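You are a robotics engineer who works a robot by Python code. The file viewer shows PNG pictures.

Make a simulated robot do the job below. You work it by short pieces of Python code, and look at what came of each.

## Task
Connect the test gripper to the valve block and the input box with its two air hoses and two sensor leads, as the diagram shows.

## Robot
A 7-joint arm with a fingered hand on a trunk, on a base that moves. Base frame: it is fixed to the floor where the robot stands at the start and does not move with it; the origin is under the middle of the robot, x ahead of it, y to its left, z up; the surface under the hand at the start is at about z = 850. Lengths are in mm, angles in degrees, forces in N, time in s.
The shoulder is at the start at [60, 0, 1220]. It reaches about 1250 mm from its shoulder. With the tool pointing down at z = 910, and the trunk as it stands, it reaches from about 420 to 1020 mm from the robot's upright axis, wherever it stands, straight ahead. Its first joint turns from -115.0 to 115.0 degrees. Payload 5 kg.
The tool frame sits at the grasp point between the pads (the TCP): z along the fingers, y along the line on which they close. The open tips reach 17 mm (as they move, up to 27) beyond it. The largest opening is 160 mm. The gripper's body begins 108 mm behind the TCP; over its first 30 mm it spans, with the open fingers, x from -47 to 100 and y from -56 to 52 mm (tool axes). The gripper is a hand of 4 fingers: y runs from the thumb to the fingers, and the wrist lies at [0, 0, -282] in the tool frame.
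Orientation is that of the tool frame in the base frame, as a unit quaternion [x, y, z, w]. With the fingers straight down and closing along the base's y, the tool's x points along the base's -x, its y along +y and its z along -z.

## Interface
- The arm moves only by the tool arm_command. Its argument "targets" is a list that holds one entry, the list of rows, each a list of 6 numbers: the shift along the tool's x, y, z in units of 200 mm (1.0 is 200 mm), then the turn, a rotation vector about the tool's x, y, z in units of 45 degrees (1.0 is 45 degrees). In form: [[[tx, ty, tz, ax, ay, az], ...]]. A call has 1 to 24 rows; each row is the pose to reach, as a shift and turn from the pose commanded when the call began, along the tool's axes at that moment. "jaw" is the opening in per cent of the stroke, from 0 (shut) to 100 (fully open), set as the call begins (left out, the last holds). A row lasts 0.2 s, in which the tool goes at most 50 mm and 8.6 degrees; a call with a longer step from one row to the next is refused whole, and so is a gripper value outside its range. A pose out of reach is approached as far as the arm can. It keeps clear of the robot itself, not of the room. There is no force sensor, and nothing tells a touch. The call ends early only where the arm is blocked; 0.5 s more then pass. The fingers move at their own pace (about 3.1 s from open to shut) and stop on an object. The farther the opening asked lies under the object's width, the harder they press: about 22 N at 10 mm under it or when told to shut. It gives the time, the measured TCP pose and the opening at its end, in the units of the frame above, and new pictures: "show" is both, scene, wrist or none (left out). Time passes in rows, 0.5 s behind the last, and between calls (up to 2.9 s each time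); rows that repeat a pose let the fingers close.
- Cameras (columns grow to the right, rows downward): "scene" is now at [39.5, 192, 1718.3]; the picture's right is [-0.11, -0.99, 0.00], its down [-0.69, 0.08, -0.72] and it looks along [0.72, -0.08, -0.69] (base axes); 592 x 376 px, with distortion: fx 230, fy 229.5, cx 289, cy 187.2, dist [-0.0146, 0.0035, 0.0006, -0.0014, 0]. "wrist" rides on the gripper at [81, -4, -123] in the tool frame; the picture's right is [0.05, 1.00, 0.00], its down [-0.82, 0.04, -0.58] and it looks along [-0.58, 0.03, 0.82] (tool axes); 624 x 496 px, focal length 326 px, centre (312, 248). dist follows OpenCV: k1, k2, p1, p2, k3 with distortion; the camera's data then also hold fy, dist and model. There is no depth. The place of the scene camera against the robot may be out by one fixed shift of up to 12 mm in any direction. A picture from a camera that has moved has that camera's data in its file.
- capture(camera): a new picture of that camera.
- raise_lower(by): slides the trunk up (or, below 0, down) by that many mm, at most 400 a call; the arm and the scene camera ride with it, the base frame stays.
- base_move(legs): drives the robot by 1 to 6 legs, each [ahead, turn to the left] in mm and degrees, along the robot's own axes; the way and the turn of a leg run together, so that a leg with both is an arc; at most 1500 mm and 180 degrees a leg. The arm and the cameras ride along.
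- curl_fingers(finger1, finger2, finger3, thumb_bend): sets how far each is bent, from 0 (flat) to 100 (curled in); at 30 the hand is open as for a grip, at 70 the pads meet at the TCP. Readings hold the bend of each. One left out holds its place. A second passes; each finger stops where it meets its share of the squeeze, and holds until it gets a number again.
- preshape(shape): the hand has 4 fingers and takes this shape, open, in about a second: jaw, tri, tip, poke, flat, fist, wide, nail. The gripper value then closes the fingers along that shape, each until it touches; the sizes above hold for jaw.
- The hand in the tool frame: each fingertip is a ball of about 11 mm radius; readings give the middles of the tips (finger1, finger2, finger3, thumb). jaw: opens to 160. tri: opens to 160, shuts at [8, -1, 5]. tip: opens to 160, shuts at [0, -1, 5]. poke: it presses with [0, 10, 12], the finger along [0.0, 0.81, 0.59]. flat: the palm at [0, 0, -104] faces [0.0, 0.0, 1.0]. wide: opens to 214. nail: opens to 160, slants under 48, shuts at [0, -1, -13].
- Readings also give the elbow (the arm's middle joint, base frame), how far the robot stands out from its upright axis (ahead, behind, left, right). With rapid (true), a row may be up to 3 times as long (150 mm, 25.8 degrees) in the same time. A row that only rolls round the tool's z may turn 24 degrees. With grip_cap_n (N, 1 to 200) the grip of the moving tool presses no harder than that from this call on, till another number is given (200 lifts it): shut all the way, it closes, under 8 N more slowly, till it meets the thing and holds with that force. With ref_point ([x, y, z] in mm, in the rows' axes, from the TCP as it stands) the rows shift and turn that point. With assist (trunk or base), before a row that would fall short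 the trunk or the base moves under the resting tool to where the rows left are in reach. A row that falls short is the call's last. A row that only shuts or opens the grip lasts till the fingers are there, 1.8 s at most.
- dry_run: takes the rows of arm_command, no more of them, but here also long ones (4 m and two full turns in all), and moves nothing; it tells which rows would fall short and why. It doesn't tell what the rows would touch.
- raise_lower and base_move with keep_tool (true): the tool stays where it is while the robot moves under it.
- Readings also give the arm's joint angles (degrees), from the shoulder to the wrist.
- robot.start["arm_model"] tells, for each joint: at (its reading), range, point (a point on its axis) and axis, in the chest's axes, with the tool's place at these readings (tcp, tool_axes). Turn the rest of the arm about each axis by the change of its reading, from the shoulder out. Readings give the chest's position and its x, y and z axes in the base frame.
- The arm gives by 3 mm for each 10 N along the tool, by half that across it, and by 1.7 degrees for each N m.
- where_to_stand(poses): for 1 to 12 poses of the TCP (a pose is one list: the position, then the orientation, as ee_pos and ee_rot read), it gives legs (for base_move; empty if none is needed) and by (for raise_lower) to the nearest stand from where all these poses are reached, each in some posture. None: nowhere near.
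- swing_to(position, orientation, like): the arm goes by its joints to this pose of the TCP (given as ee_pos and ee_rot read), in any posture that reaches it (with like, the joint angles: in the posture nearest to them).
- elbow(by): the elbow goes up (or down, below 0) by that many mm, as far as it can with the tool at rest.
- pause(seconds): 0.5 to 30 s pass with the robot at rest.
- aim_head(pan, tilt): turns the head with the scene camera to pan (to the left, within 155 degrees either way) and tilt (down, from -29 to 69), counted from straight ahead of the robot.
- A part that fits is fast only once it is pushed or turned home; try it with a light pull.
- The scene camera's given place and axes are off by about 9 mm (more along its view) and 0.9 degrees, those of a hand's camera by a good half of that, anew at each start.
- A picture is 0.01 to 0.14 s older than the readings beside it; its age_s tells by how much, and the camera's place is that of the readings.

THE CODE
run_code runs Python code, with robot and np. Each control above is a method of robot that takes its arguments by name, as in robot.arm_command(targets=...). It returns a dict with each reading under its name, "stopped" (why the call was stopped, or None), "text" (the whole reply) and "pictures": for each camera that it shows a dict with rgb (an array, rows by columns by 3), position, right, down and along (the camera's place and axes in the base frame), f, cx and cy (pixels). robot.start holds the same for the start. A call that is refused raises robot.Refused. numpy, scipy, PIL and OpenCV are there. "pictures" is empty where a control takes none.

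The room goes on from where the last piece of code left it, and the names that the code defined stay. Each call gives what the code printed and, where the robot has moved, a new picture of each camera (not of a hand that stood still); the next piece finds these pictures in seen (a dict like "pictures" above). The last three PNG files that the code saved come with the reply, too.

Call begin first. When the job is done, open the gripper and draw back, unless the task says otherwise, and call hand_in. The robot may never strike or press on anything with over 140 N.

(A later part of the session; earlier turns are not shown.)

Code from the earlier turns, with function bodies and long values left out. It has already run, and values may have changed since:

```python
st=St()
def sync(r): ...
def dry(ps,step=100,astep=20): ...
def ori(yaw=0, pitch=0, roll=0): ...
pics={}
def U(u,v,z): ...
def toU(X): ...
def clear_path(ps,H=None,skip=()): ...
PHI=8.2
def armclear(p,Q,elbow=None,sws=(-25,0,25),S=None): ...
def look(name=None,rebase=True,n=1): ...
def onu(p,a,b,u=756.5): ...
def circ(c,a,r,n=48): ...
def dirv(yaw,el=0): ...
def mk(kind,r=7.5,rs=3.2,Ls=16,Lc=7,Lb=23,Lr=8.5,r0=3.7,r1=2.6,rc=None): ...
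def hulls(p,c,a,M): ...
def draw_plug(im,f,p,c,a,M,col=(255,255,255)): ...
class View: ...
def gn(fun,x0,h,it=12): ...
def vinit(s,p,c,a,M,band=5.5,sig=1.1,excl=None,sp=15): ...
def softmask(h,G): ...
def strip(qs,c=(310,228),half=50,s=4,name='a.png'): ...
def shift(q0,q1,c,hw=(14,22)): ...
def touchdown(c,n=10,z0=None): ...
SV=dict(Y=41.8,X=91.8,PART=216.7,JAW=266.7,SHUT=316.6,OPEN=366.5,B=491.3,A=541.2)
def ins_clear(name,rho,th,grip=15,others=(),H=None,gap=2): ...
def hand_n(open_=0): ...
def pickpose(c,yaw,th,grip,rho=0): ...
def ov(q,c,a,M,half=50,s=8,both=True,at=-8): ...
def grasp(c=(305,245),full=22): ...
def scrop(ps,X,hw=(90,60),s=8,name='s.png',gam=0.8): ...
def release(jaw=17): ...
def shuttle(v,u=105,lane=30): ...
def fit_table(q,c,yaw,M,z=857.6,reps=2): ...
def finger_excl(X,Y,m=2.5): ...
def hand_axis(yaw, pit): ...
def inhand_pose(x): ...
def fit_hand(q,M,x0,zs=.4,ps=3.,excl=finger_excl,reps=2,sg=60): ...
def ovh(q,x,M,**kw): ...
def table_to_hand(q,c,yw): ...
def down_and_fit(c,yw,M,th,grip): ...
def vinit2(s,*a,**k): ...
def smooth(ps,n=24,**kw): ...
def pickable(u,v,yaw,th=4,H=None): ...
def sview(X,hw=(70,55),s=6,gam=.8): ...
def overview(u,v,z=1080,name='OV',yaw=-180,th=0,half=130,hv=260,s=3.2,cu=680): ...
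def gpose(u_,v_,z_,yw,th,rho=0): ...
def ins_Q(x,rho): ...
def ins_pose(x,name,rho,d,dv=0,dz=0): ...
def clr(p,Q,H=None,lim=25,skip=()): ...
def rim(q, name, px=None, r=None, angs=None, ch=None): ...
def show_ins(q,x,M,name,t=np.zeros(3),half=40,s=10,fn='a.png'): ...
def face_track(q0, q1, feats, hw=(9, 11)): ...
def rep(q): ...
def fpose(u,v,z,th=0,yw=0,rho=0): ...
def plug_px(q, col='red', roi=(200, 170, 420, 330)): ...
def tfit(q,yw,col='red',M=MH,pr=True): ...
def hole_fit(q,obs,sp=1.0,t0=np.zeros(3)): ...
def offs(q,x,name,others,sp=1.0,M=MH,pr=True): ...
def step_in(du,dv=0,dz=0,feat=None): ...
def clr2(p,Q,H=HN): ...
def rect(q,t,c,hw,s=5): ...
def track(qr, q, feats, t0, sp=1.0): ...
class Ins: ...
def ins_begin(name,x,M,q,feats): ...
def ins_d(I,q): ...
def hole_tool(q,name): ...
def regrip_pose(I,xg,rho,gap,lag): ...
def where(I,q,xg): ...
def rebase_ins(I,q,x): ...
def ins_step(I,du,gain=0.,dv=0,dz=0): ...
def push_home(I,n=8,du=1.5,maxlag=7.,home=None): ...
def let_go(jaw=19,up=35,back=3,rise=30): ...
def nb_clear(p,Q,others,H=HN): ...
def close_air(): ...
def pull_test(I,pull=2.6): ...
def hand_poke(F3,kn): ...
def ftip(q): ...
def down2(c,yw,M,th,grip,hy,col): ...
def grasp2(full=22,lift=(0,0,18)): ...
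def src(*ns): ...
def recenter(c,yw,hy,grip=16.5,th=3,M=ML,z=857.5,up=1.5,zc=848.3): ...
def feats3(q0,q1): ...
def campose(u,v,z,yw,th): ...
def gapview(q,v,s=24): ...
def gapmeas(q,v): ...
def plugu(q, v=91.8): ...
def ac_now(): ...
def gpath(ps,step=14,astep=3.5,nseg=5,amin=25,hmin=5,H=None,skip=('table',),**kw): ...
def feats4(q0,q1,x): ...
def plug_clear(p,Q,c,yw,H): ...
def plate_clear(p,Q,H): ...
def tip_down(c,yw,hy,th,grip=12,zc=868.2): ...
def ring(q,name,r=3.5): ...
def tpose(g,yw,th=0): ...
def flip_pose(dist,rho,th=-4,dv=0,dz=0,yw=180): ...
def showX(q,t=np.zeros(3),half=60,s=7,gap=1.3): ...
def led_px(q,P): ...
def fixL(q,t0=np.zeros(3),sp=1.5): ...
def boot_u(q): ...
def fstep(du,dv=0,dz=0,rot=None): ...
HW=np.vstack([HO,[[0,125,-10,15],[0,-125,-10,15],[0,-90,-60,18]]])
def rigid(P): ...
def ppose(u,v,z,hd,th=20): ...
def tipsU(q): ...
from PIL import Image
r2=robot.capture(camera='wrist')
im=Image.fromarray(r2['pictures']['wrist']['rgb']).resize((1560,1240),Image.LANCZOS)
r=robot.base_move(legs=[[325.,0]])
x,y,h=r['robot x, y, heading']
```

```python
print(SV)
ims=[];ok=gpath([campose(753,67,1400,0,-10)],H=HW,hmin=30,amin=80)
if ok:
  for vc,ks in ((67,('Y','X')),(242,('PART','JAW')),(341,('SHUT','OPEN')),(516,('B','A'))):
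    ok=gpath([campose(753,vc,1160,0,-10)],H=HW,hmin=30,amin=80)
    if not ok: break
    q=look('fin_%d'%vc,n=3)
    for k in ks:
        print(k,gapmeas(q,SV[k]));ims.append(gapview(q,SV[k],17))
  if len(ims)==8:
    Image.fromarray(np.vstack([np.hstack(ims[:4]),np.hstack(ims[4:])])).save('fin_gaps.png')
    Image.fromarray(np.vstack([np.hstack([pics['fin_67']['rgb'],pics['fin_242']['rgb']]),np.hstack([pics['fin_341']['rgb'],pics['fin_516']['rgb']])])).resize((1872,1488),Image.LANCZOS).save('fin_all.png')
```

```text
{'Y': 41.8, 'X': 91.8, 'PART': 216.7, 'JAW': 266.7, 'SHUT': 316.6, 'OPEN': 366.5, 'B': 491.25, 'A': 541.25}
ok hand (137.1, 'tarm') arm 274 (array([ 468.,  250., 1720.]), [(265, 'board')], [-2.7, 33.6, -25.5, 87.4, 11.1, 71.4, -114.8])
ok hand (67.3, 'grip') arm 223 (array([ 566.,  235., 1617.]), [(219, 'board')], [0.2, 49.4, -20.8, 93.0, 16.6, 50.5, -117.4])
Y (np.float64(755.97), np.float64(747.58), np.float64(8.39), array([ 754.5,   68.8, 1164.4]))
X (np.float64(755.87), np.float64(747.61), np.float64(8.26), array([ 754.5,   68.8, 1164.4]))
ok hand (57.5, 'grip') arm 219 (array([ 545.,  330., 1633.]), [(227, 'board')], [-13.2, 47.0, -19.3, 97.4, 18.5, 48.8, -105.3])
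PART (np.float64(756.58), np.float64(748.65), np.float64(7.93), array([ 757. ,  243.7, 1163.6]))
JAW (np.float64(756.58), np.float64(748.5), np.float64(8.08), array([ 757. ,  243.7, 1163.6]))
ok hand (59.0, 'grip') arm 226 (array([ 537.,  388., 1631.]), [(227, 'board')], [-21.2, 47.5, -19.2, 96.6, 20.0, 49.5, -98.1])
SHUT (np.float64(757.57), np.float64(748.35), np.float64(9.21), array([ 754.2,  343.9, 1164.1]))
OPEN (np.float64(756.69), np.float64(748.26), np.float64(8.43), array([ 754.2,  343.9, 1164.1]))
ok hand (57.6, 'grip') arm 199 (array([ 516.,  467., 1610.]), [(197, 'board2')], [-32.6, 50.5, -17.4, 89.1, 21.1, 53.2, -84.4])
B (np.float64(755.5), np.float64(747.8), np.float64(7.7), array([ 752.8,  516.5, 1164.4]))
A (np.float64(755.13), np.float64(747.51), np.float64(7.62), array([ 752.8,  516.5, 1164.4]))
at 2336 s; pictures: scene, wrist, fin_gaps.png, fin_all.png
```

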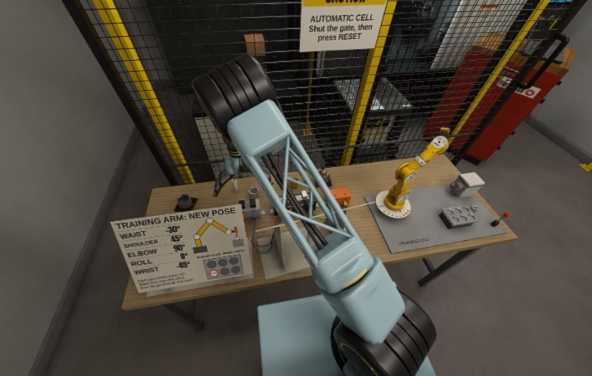

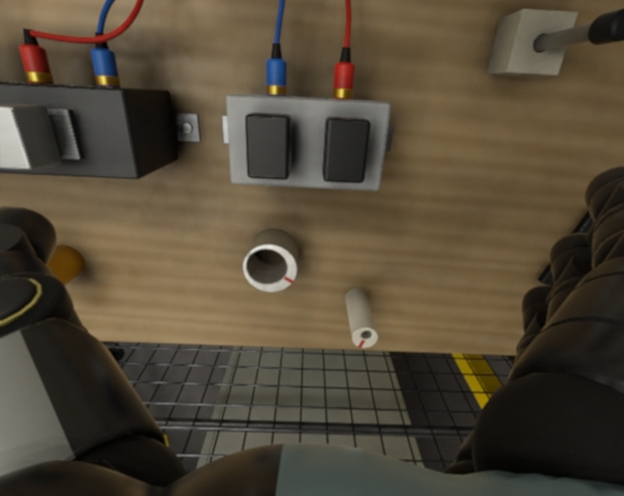

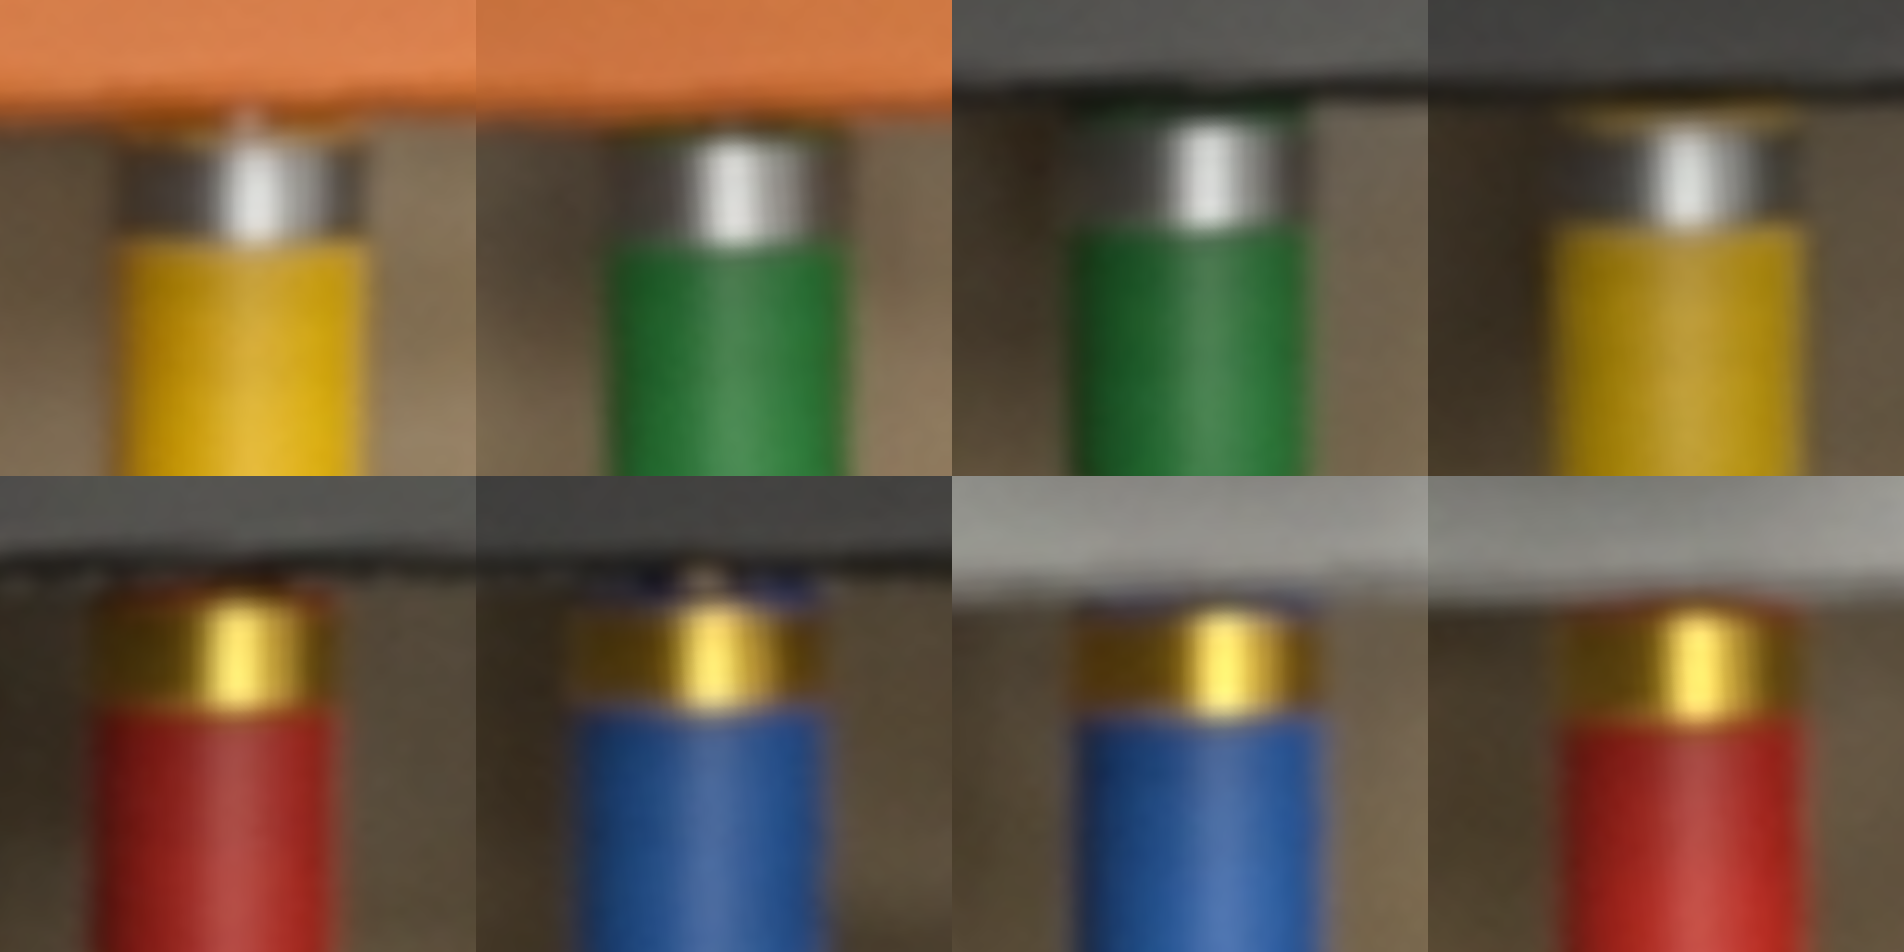

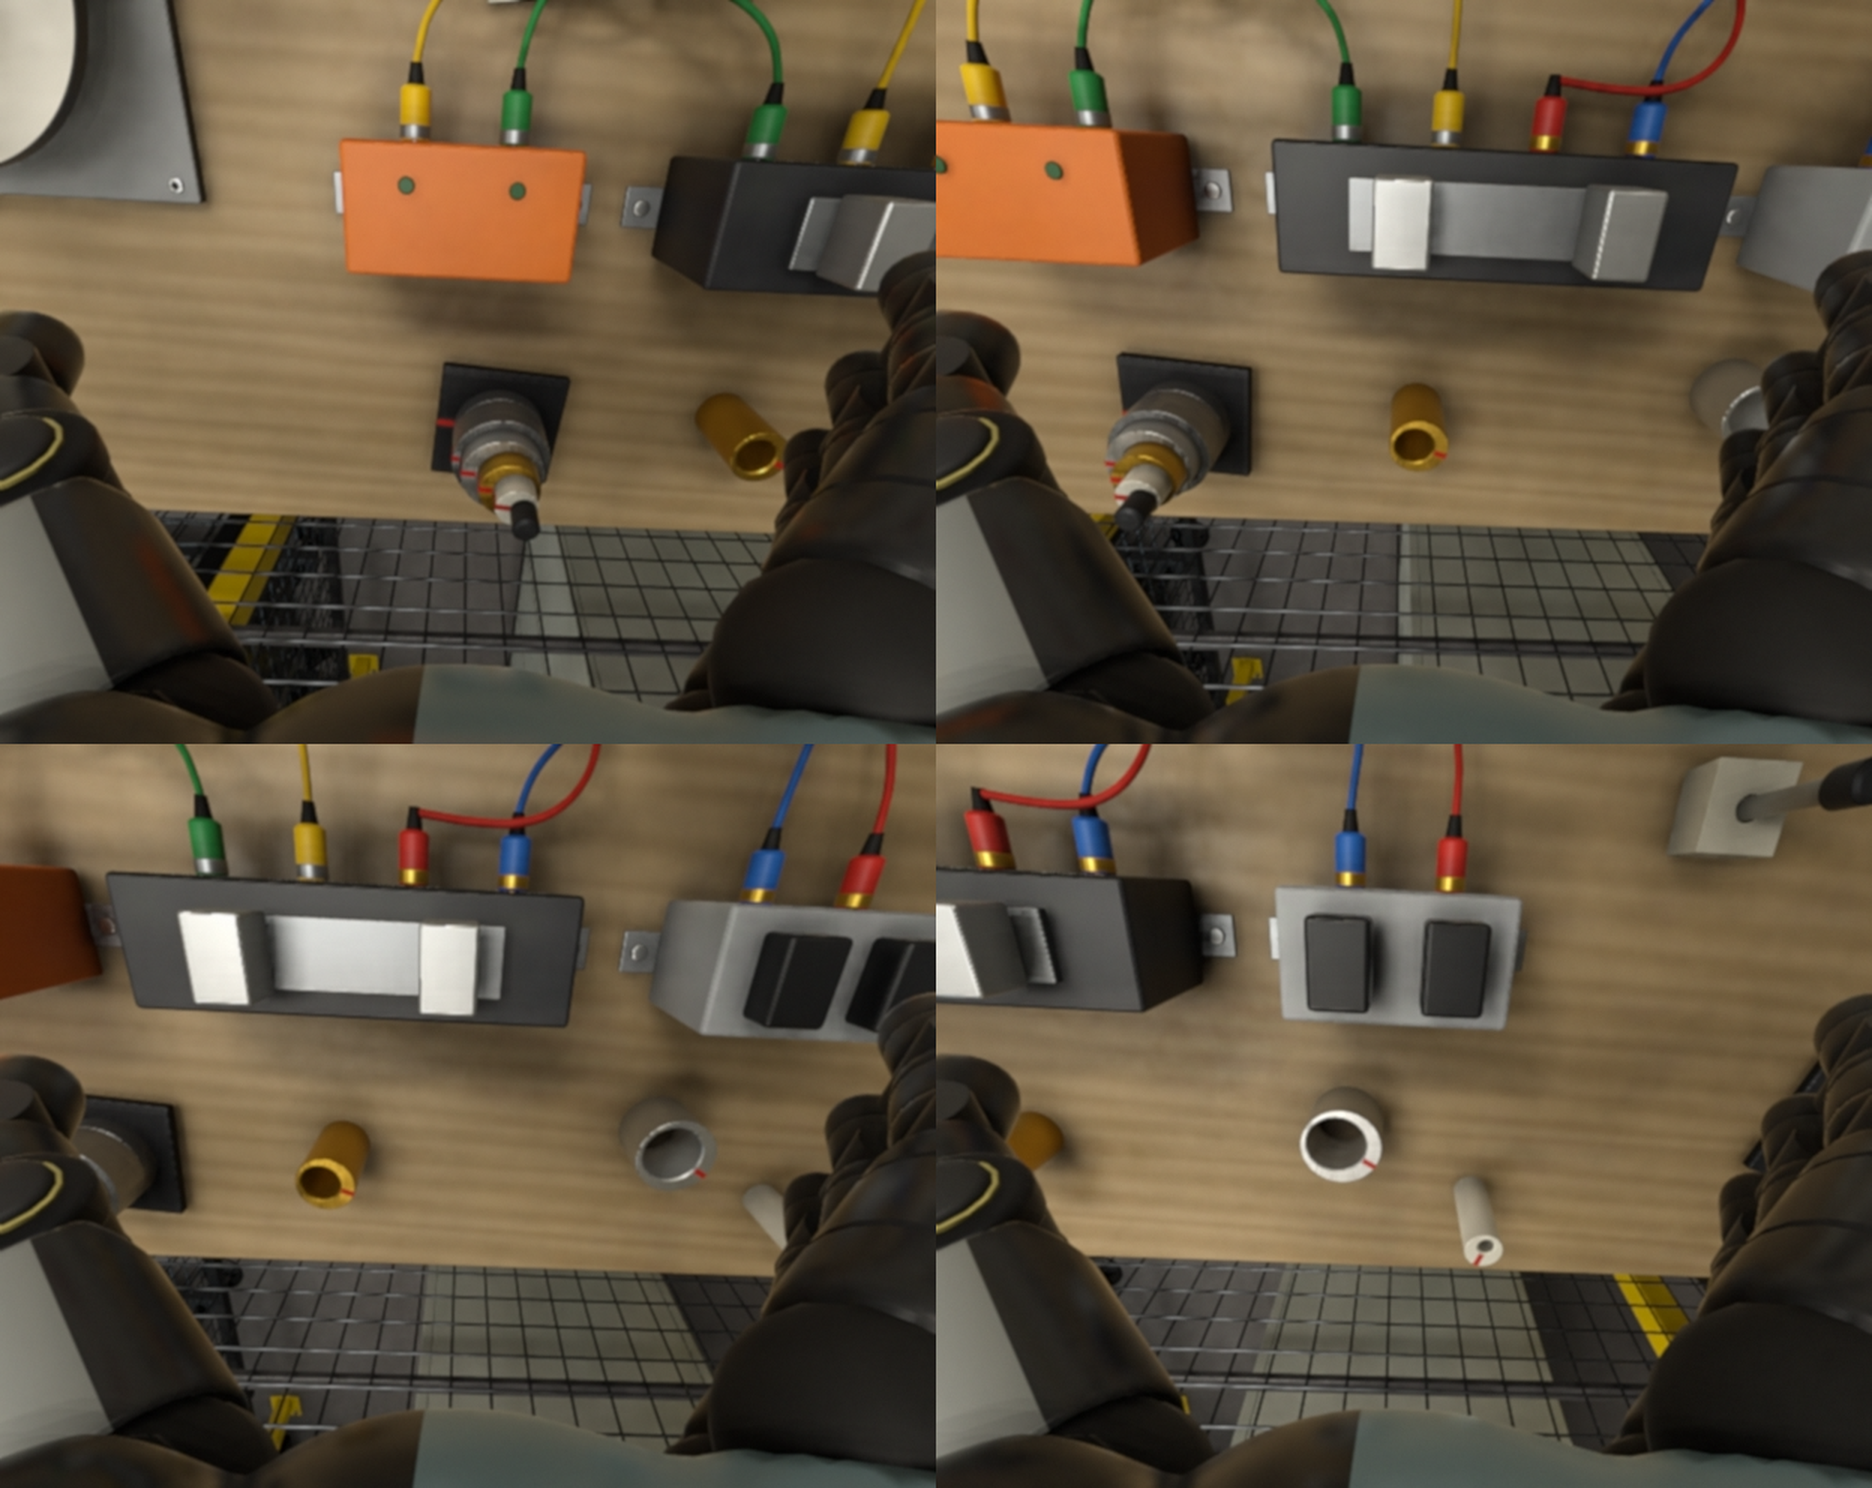

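```python
ims=[]
for vc,ks in ((366,('OPEN',)),(316,('SHUT',)),(266,('JAW',)),(216,('PART',))):
    ok=gpath([campose(750,vc,1135,0,-10)],H=HW,hmin=30,amin=80)
    if not ok: break
    q=look('fin2_%d'%vc,n=3)
    print(vc,[(k,tuple(float(x) for x in gapmeas(q,SV[k])[:3])) for k in('PART','JAW','SHUT','OPEN') if abs(SV[k]-vc)<60],toU(q['position']).round(1))
    for k in ks: ims.append(gapview(q,SV[k],17))
Image.fromarray(np.hstack(ims)).save('fin_gaps2.png')
print([k for k in pics][-30:])
```

```text
ok hand (32.4, 'grip') arm 196 (array([ 545.,  395., 1611.]), [(218, 'board')], [-22.2, 49.8, -18.0, 95.6, 20.8, 48.4, -96.6])
366 [('SHUT', (758.17, 748.84, 9.33)), ('OPEN', (757.96, 748.71, 9.25))] [ 754.8  369.  1137.7]
ok hand (31.4, 'grip') arm 218 (array([ 552.,  371., 1617.]), [(219, 'board')], [-18.8, 49.4, -18.8, 96.9, 20.6, 47.8, -101.3])
316 [('JAW', (757.15, 747.52, 9.62)), ('SHUT', (756.21, 747.47, 8.74)), ('OPEN', (755.18, 747.24, 7.94))] [ 752.1  316.6 1140.2]
ok hand (38.9, 'grip') arm 219 (array([ 557.,  346., 1622.]), [(220, 'board')], [-14.8, 48.9, -18.6, 97.9, 19.6, 46.5, -104.2])
266 [('PART', (757.04, 747.89, 9.15)), ('JAW', (756.95, 747.9, 9.05)), ('SHUT', (757.0, 747.77, 9.23))] [ 750.3  268.5 1137.9]
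ok hand (32.4, 'grip') arm 220 (array([ 559.,  319., 1616.]), [(218, 'board')], [-11.0, 49.3, -19.3, 97.2, 19.3, 46.9, -108.1])
216 [('PART', (756.74, 748.35, 8.4)), ('JAW', (755.96, 748.3, 7.66))] [ 753.9  216.3 1140. ]
['X_done4', 'yHeld', 'yHeld2', 'Y_done', 'two', 'two2', 'JAW_done', 'loops', 'two3', 'g3', 'PART_done', 'AB_done', 'XY_done', 'loops2', 'flip0', 'flip1', 'XY_done2', 'loopsL', 'diag2', 'foot0', 'foot1', 'foot2', 'fin_67', 'fin_242', 'fin_341', 'fin_516', 'fin2_366', 'fin2_316', 'fin2_266', 'fin2_216']
at 2346 s; pictures: scene, wrist, fin_gaps2.png
```

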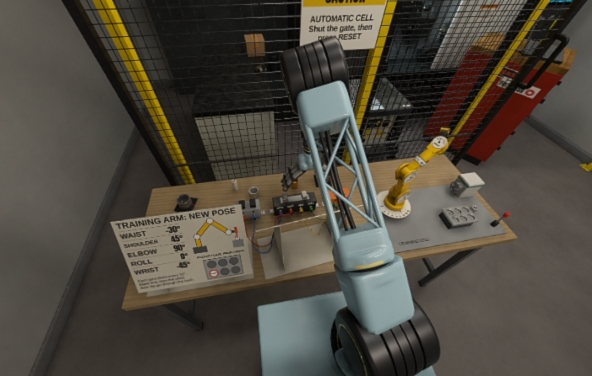

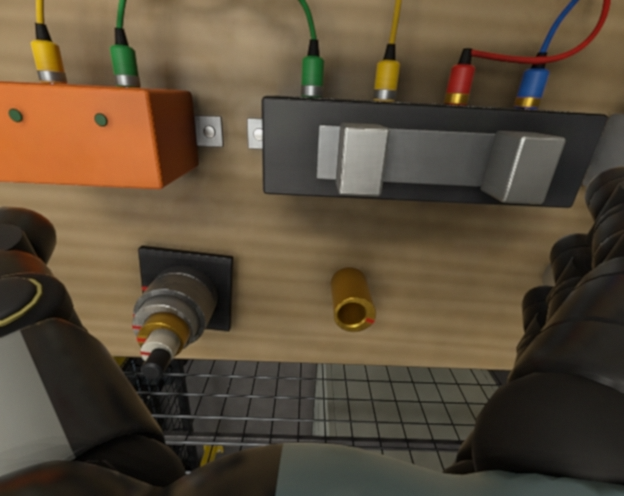

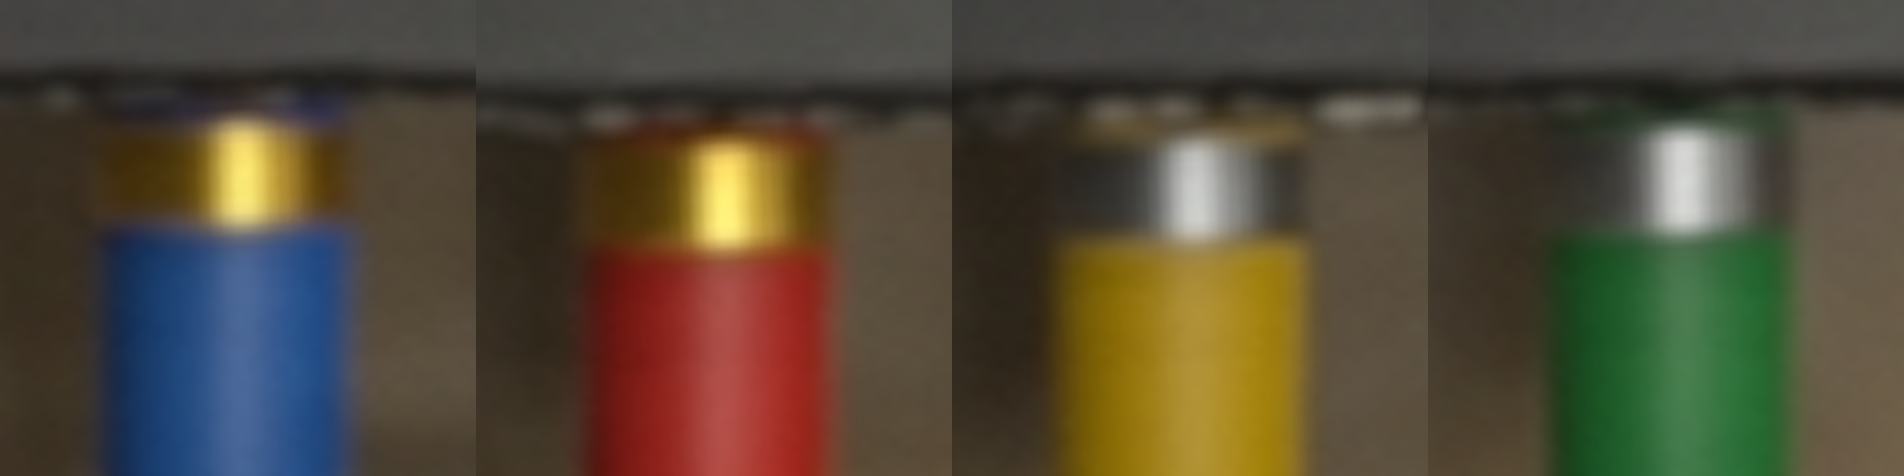

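```python
ok=gpath([campose(740,230,1300,0,-10),(U(740,276,1400),ori(PHI,0))],H=HW,hmin=25,amin=80)
print(ok,toU(st.p))
if ok:
    r=robot.aim_head(pan=-45,tilt=45);sync(r);pA=r['pictures']['scene']
    Image.fromarray(pA['rgb']).resize((1776,1128),Image.LANCZOS).save('fin_right.png')
    r=robot.base_move(legs=[[-250.,0]]);sync(r);print(r['stopped'],toU(st.p))
    r=robot.aim_head(pan=-10,tilt=45);sync(r)
    Image.fromarray(r['pictures']['scene']['rgb']).resize((1776,1128),Image.LANCZOS).save('fin_back.png')
    Image.fromarray(robot.start['pictures']['scene']['rgb']).resize((1776,1128),Image.LANCZOS).save('fin_start.png')
```

```text
ok hand (43.3, 'grip') arm 218 (array([ 295.,  293., 1803.]), [(321, 'board')], [-23.6, 11.7, -24.8, 100.2, 5.0, 69.5, -92.8])
True [ 740.  276. 1400.]
None [ 491.99  279.49 1399.  ]
at 2360 s; pictures: scene, wrist, fin_right.png, fin_back.png, fin_start.png
```

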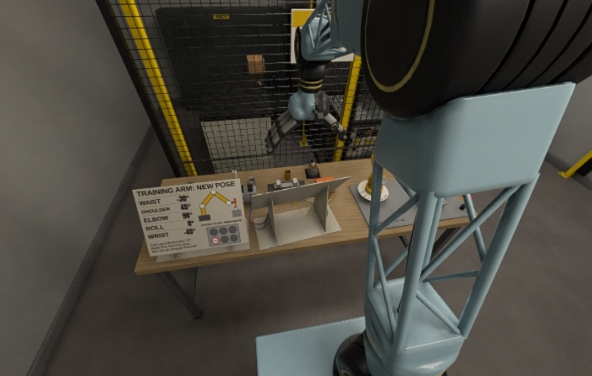

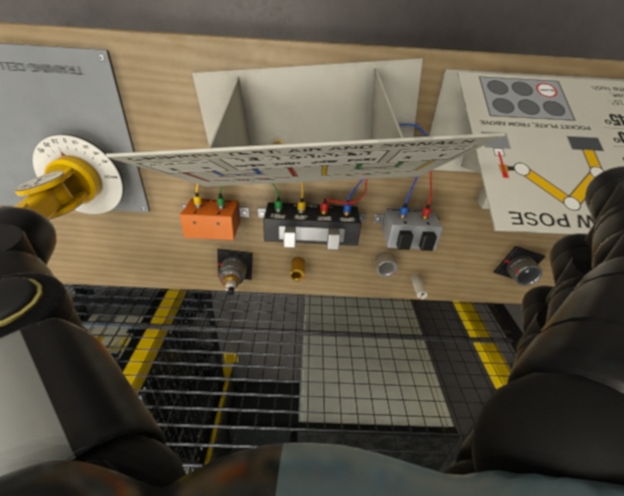

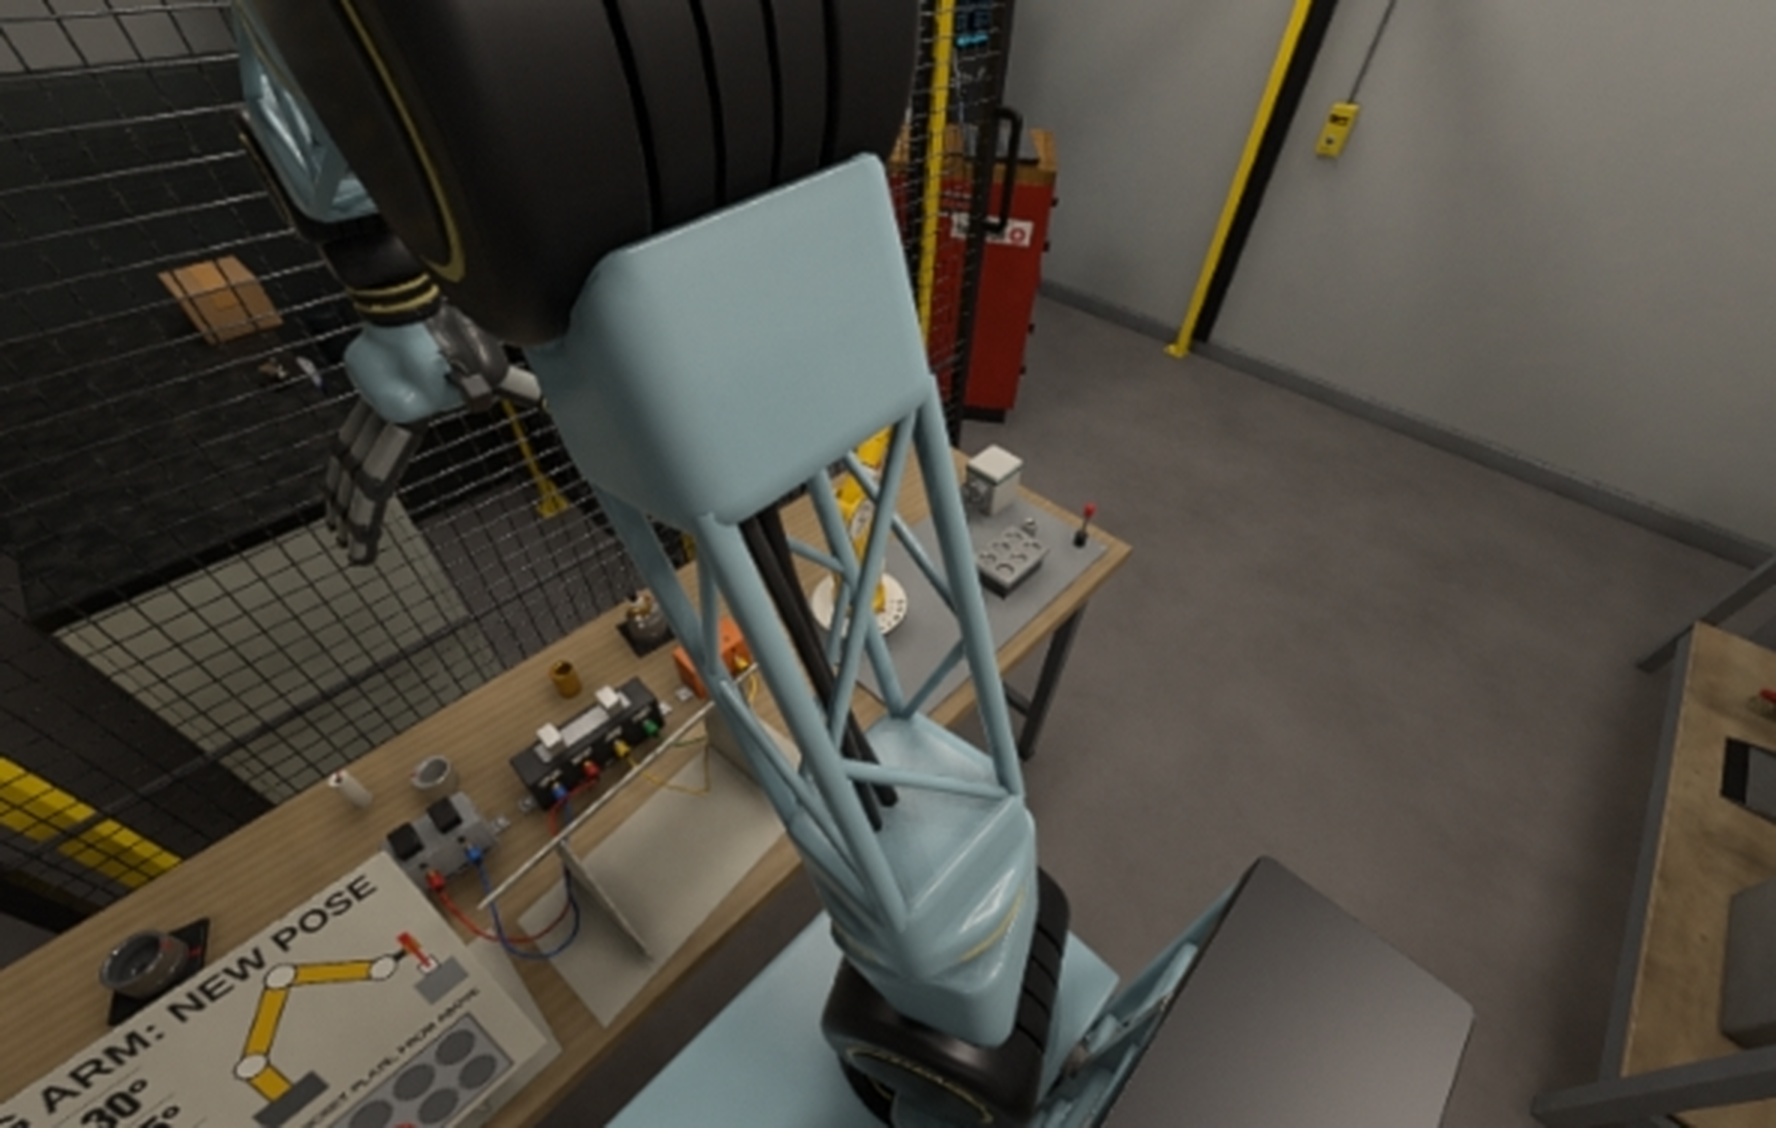

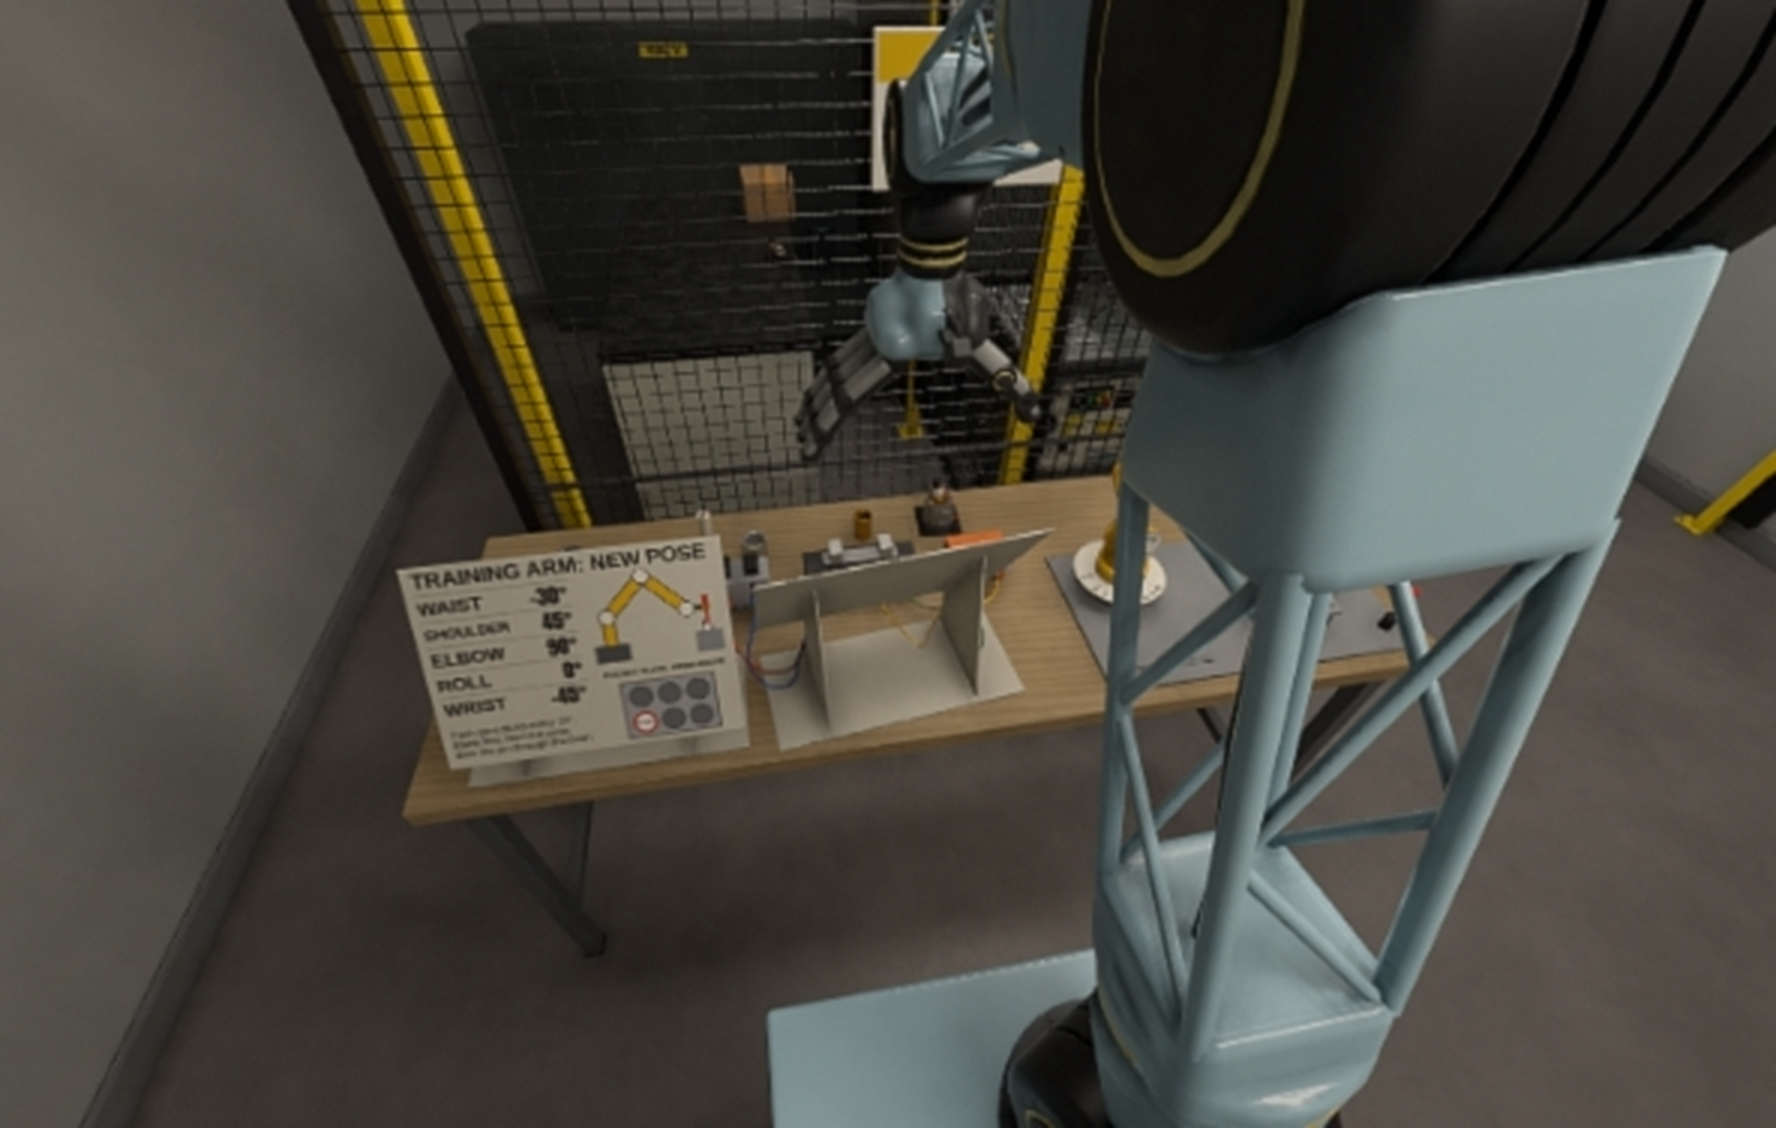

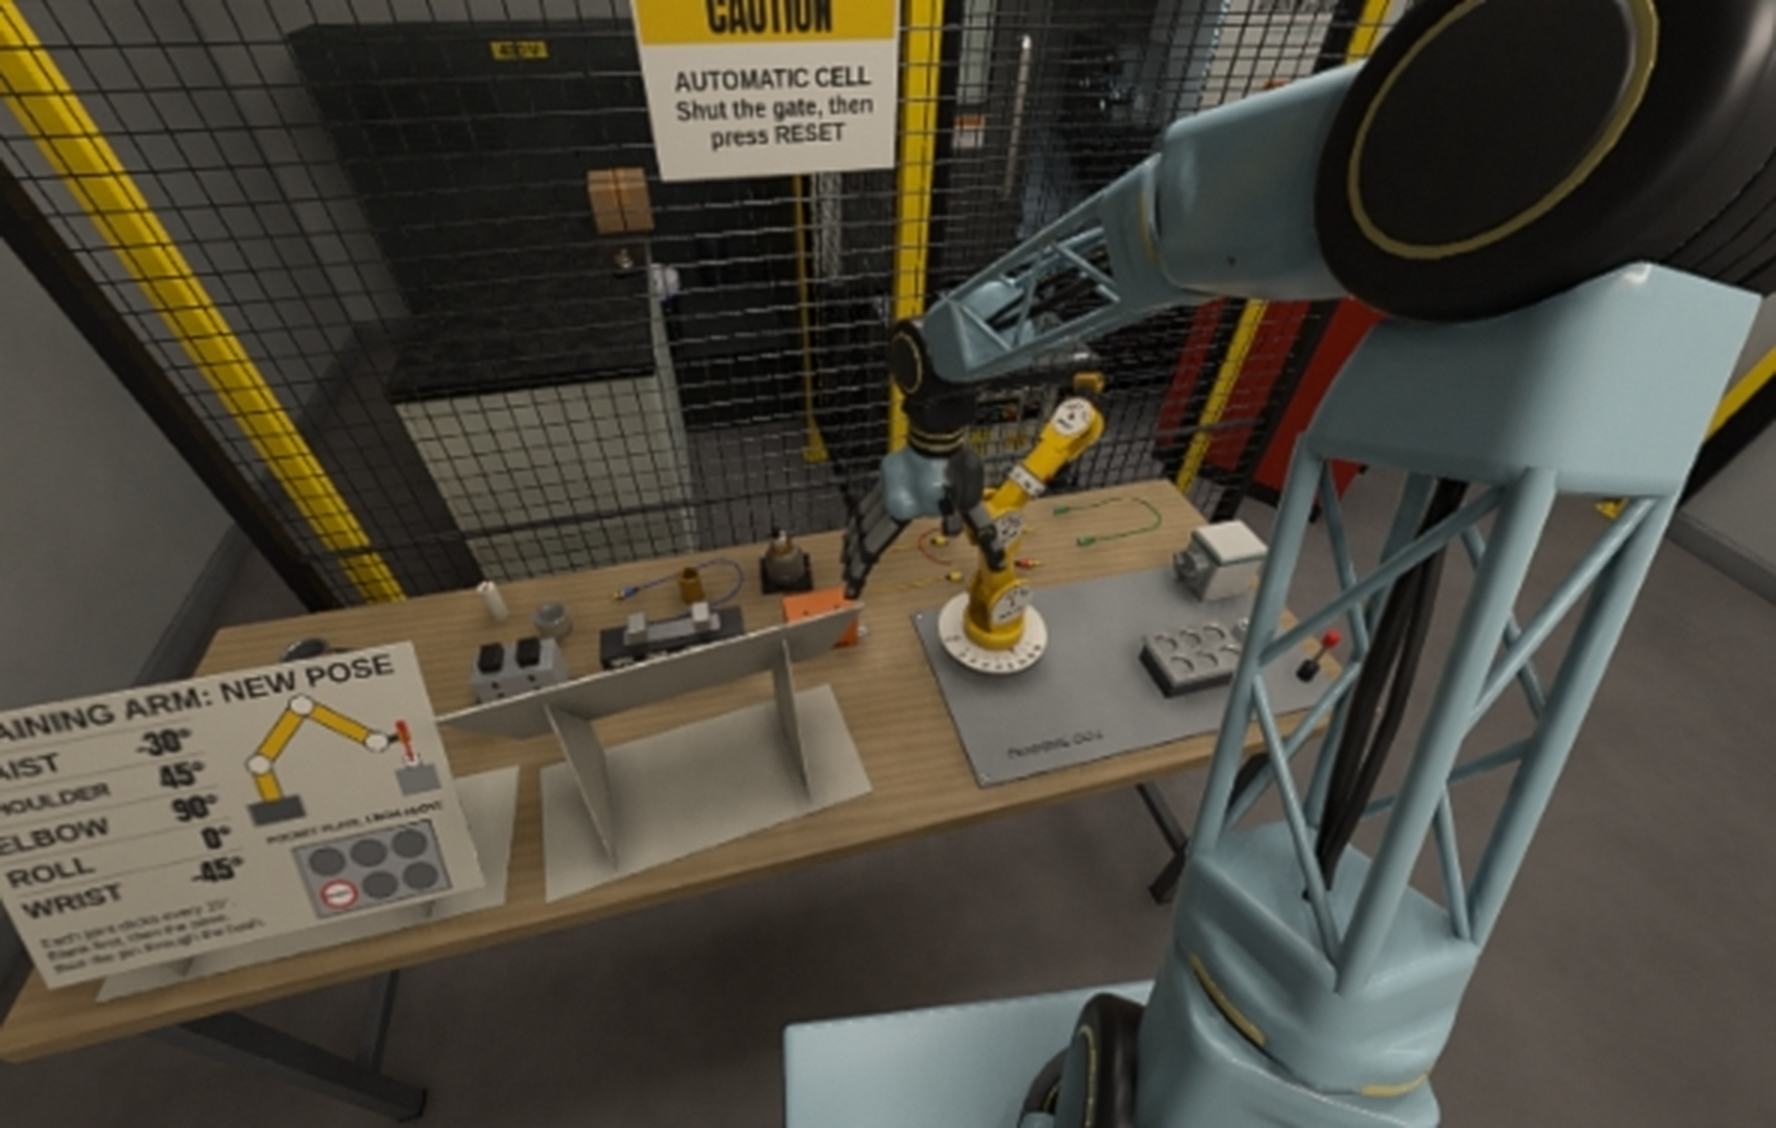

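Request:
hand_in()

```text
Handed in.
```

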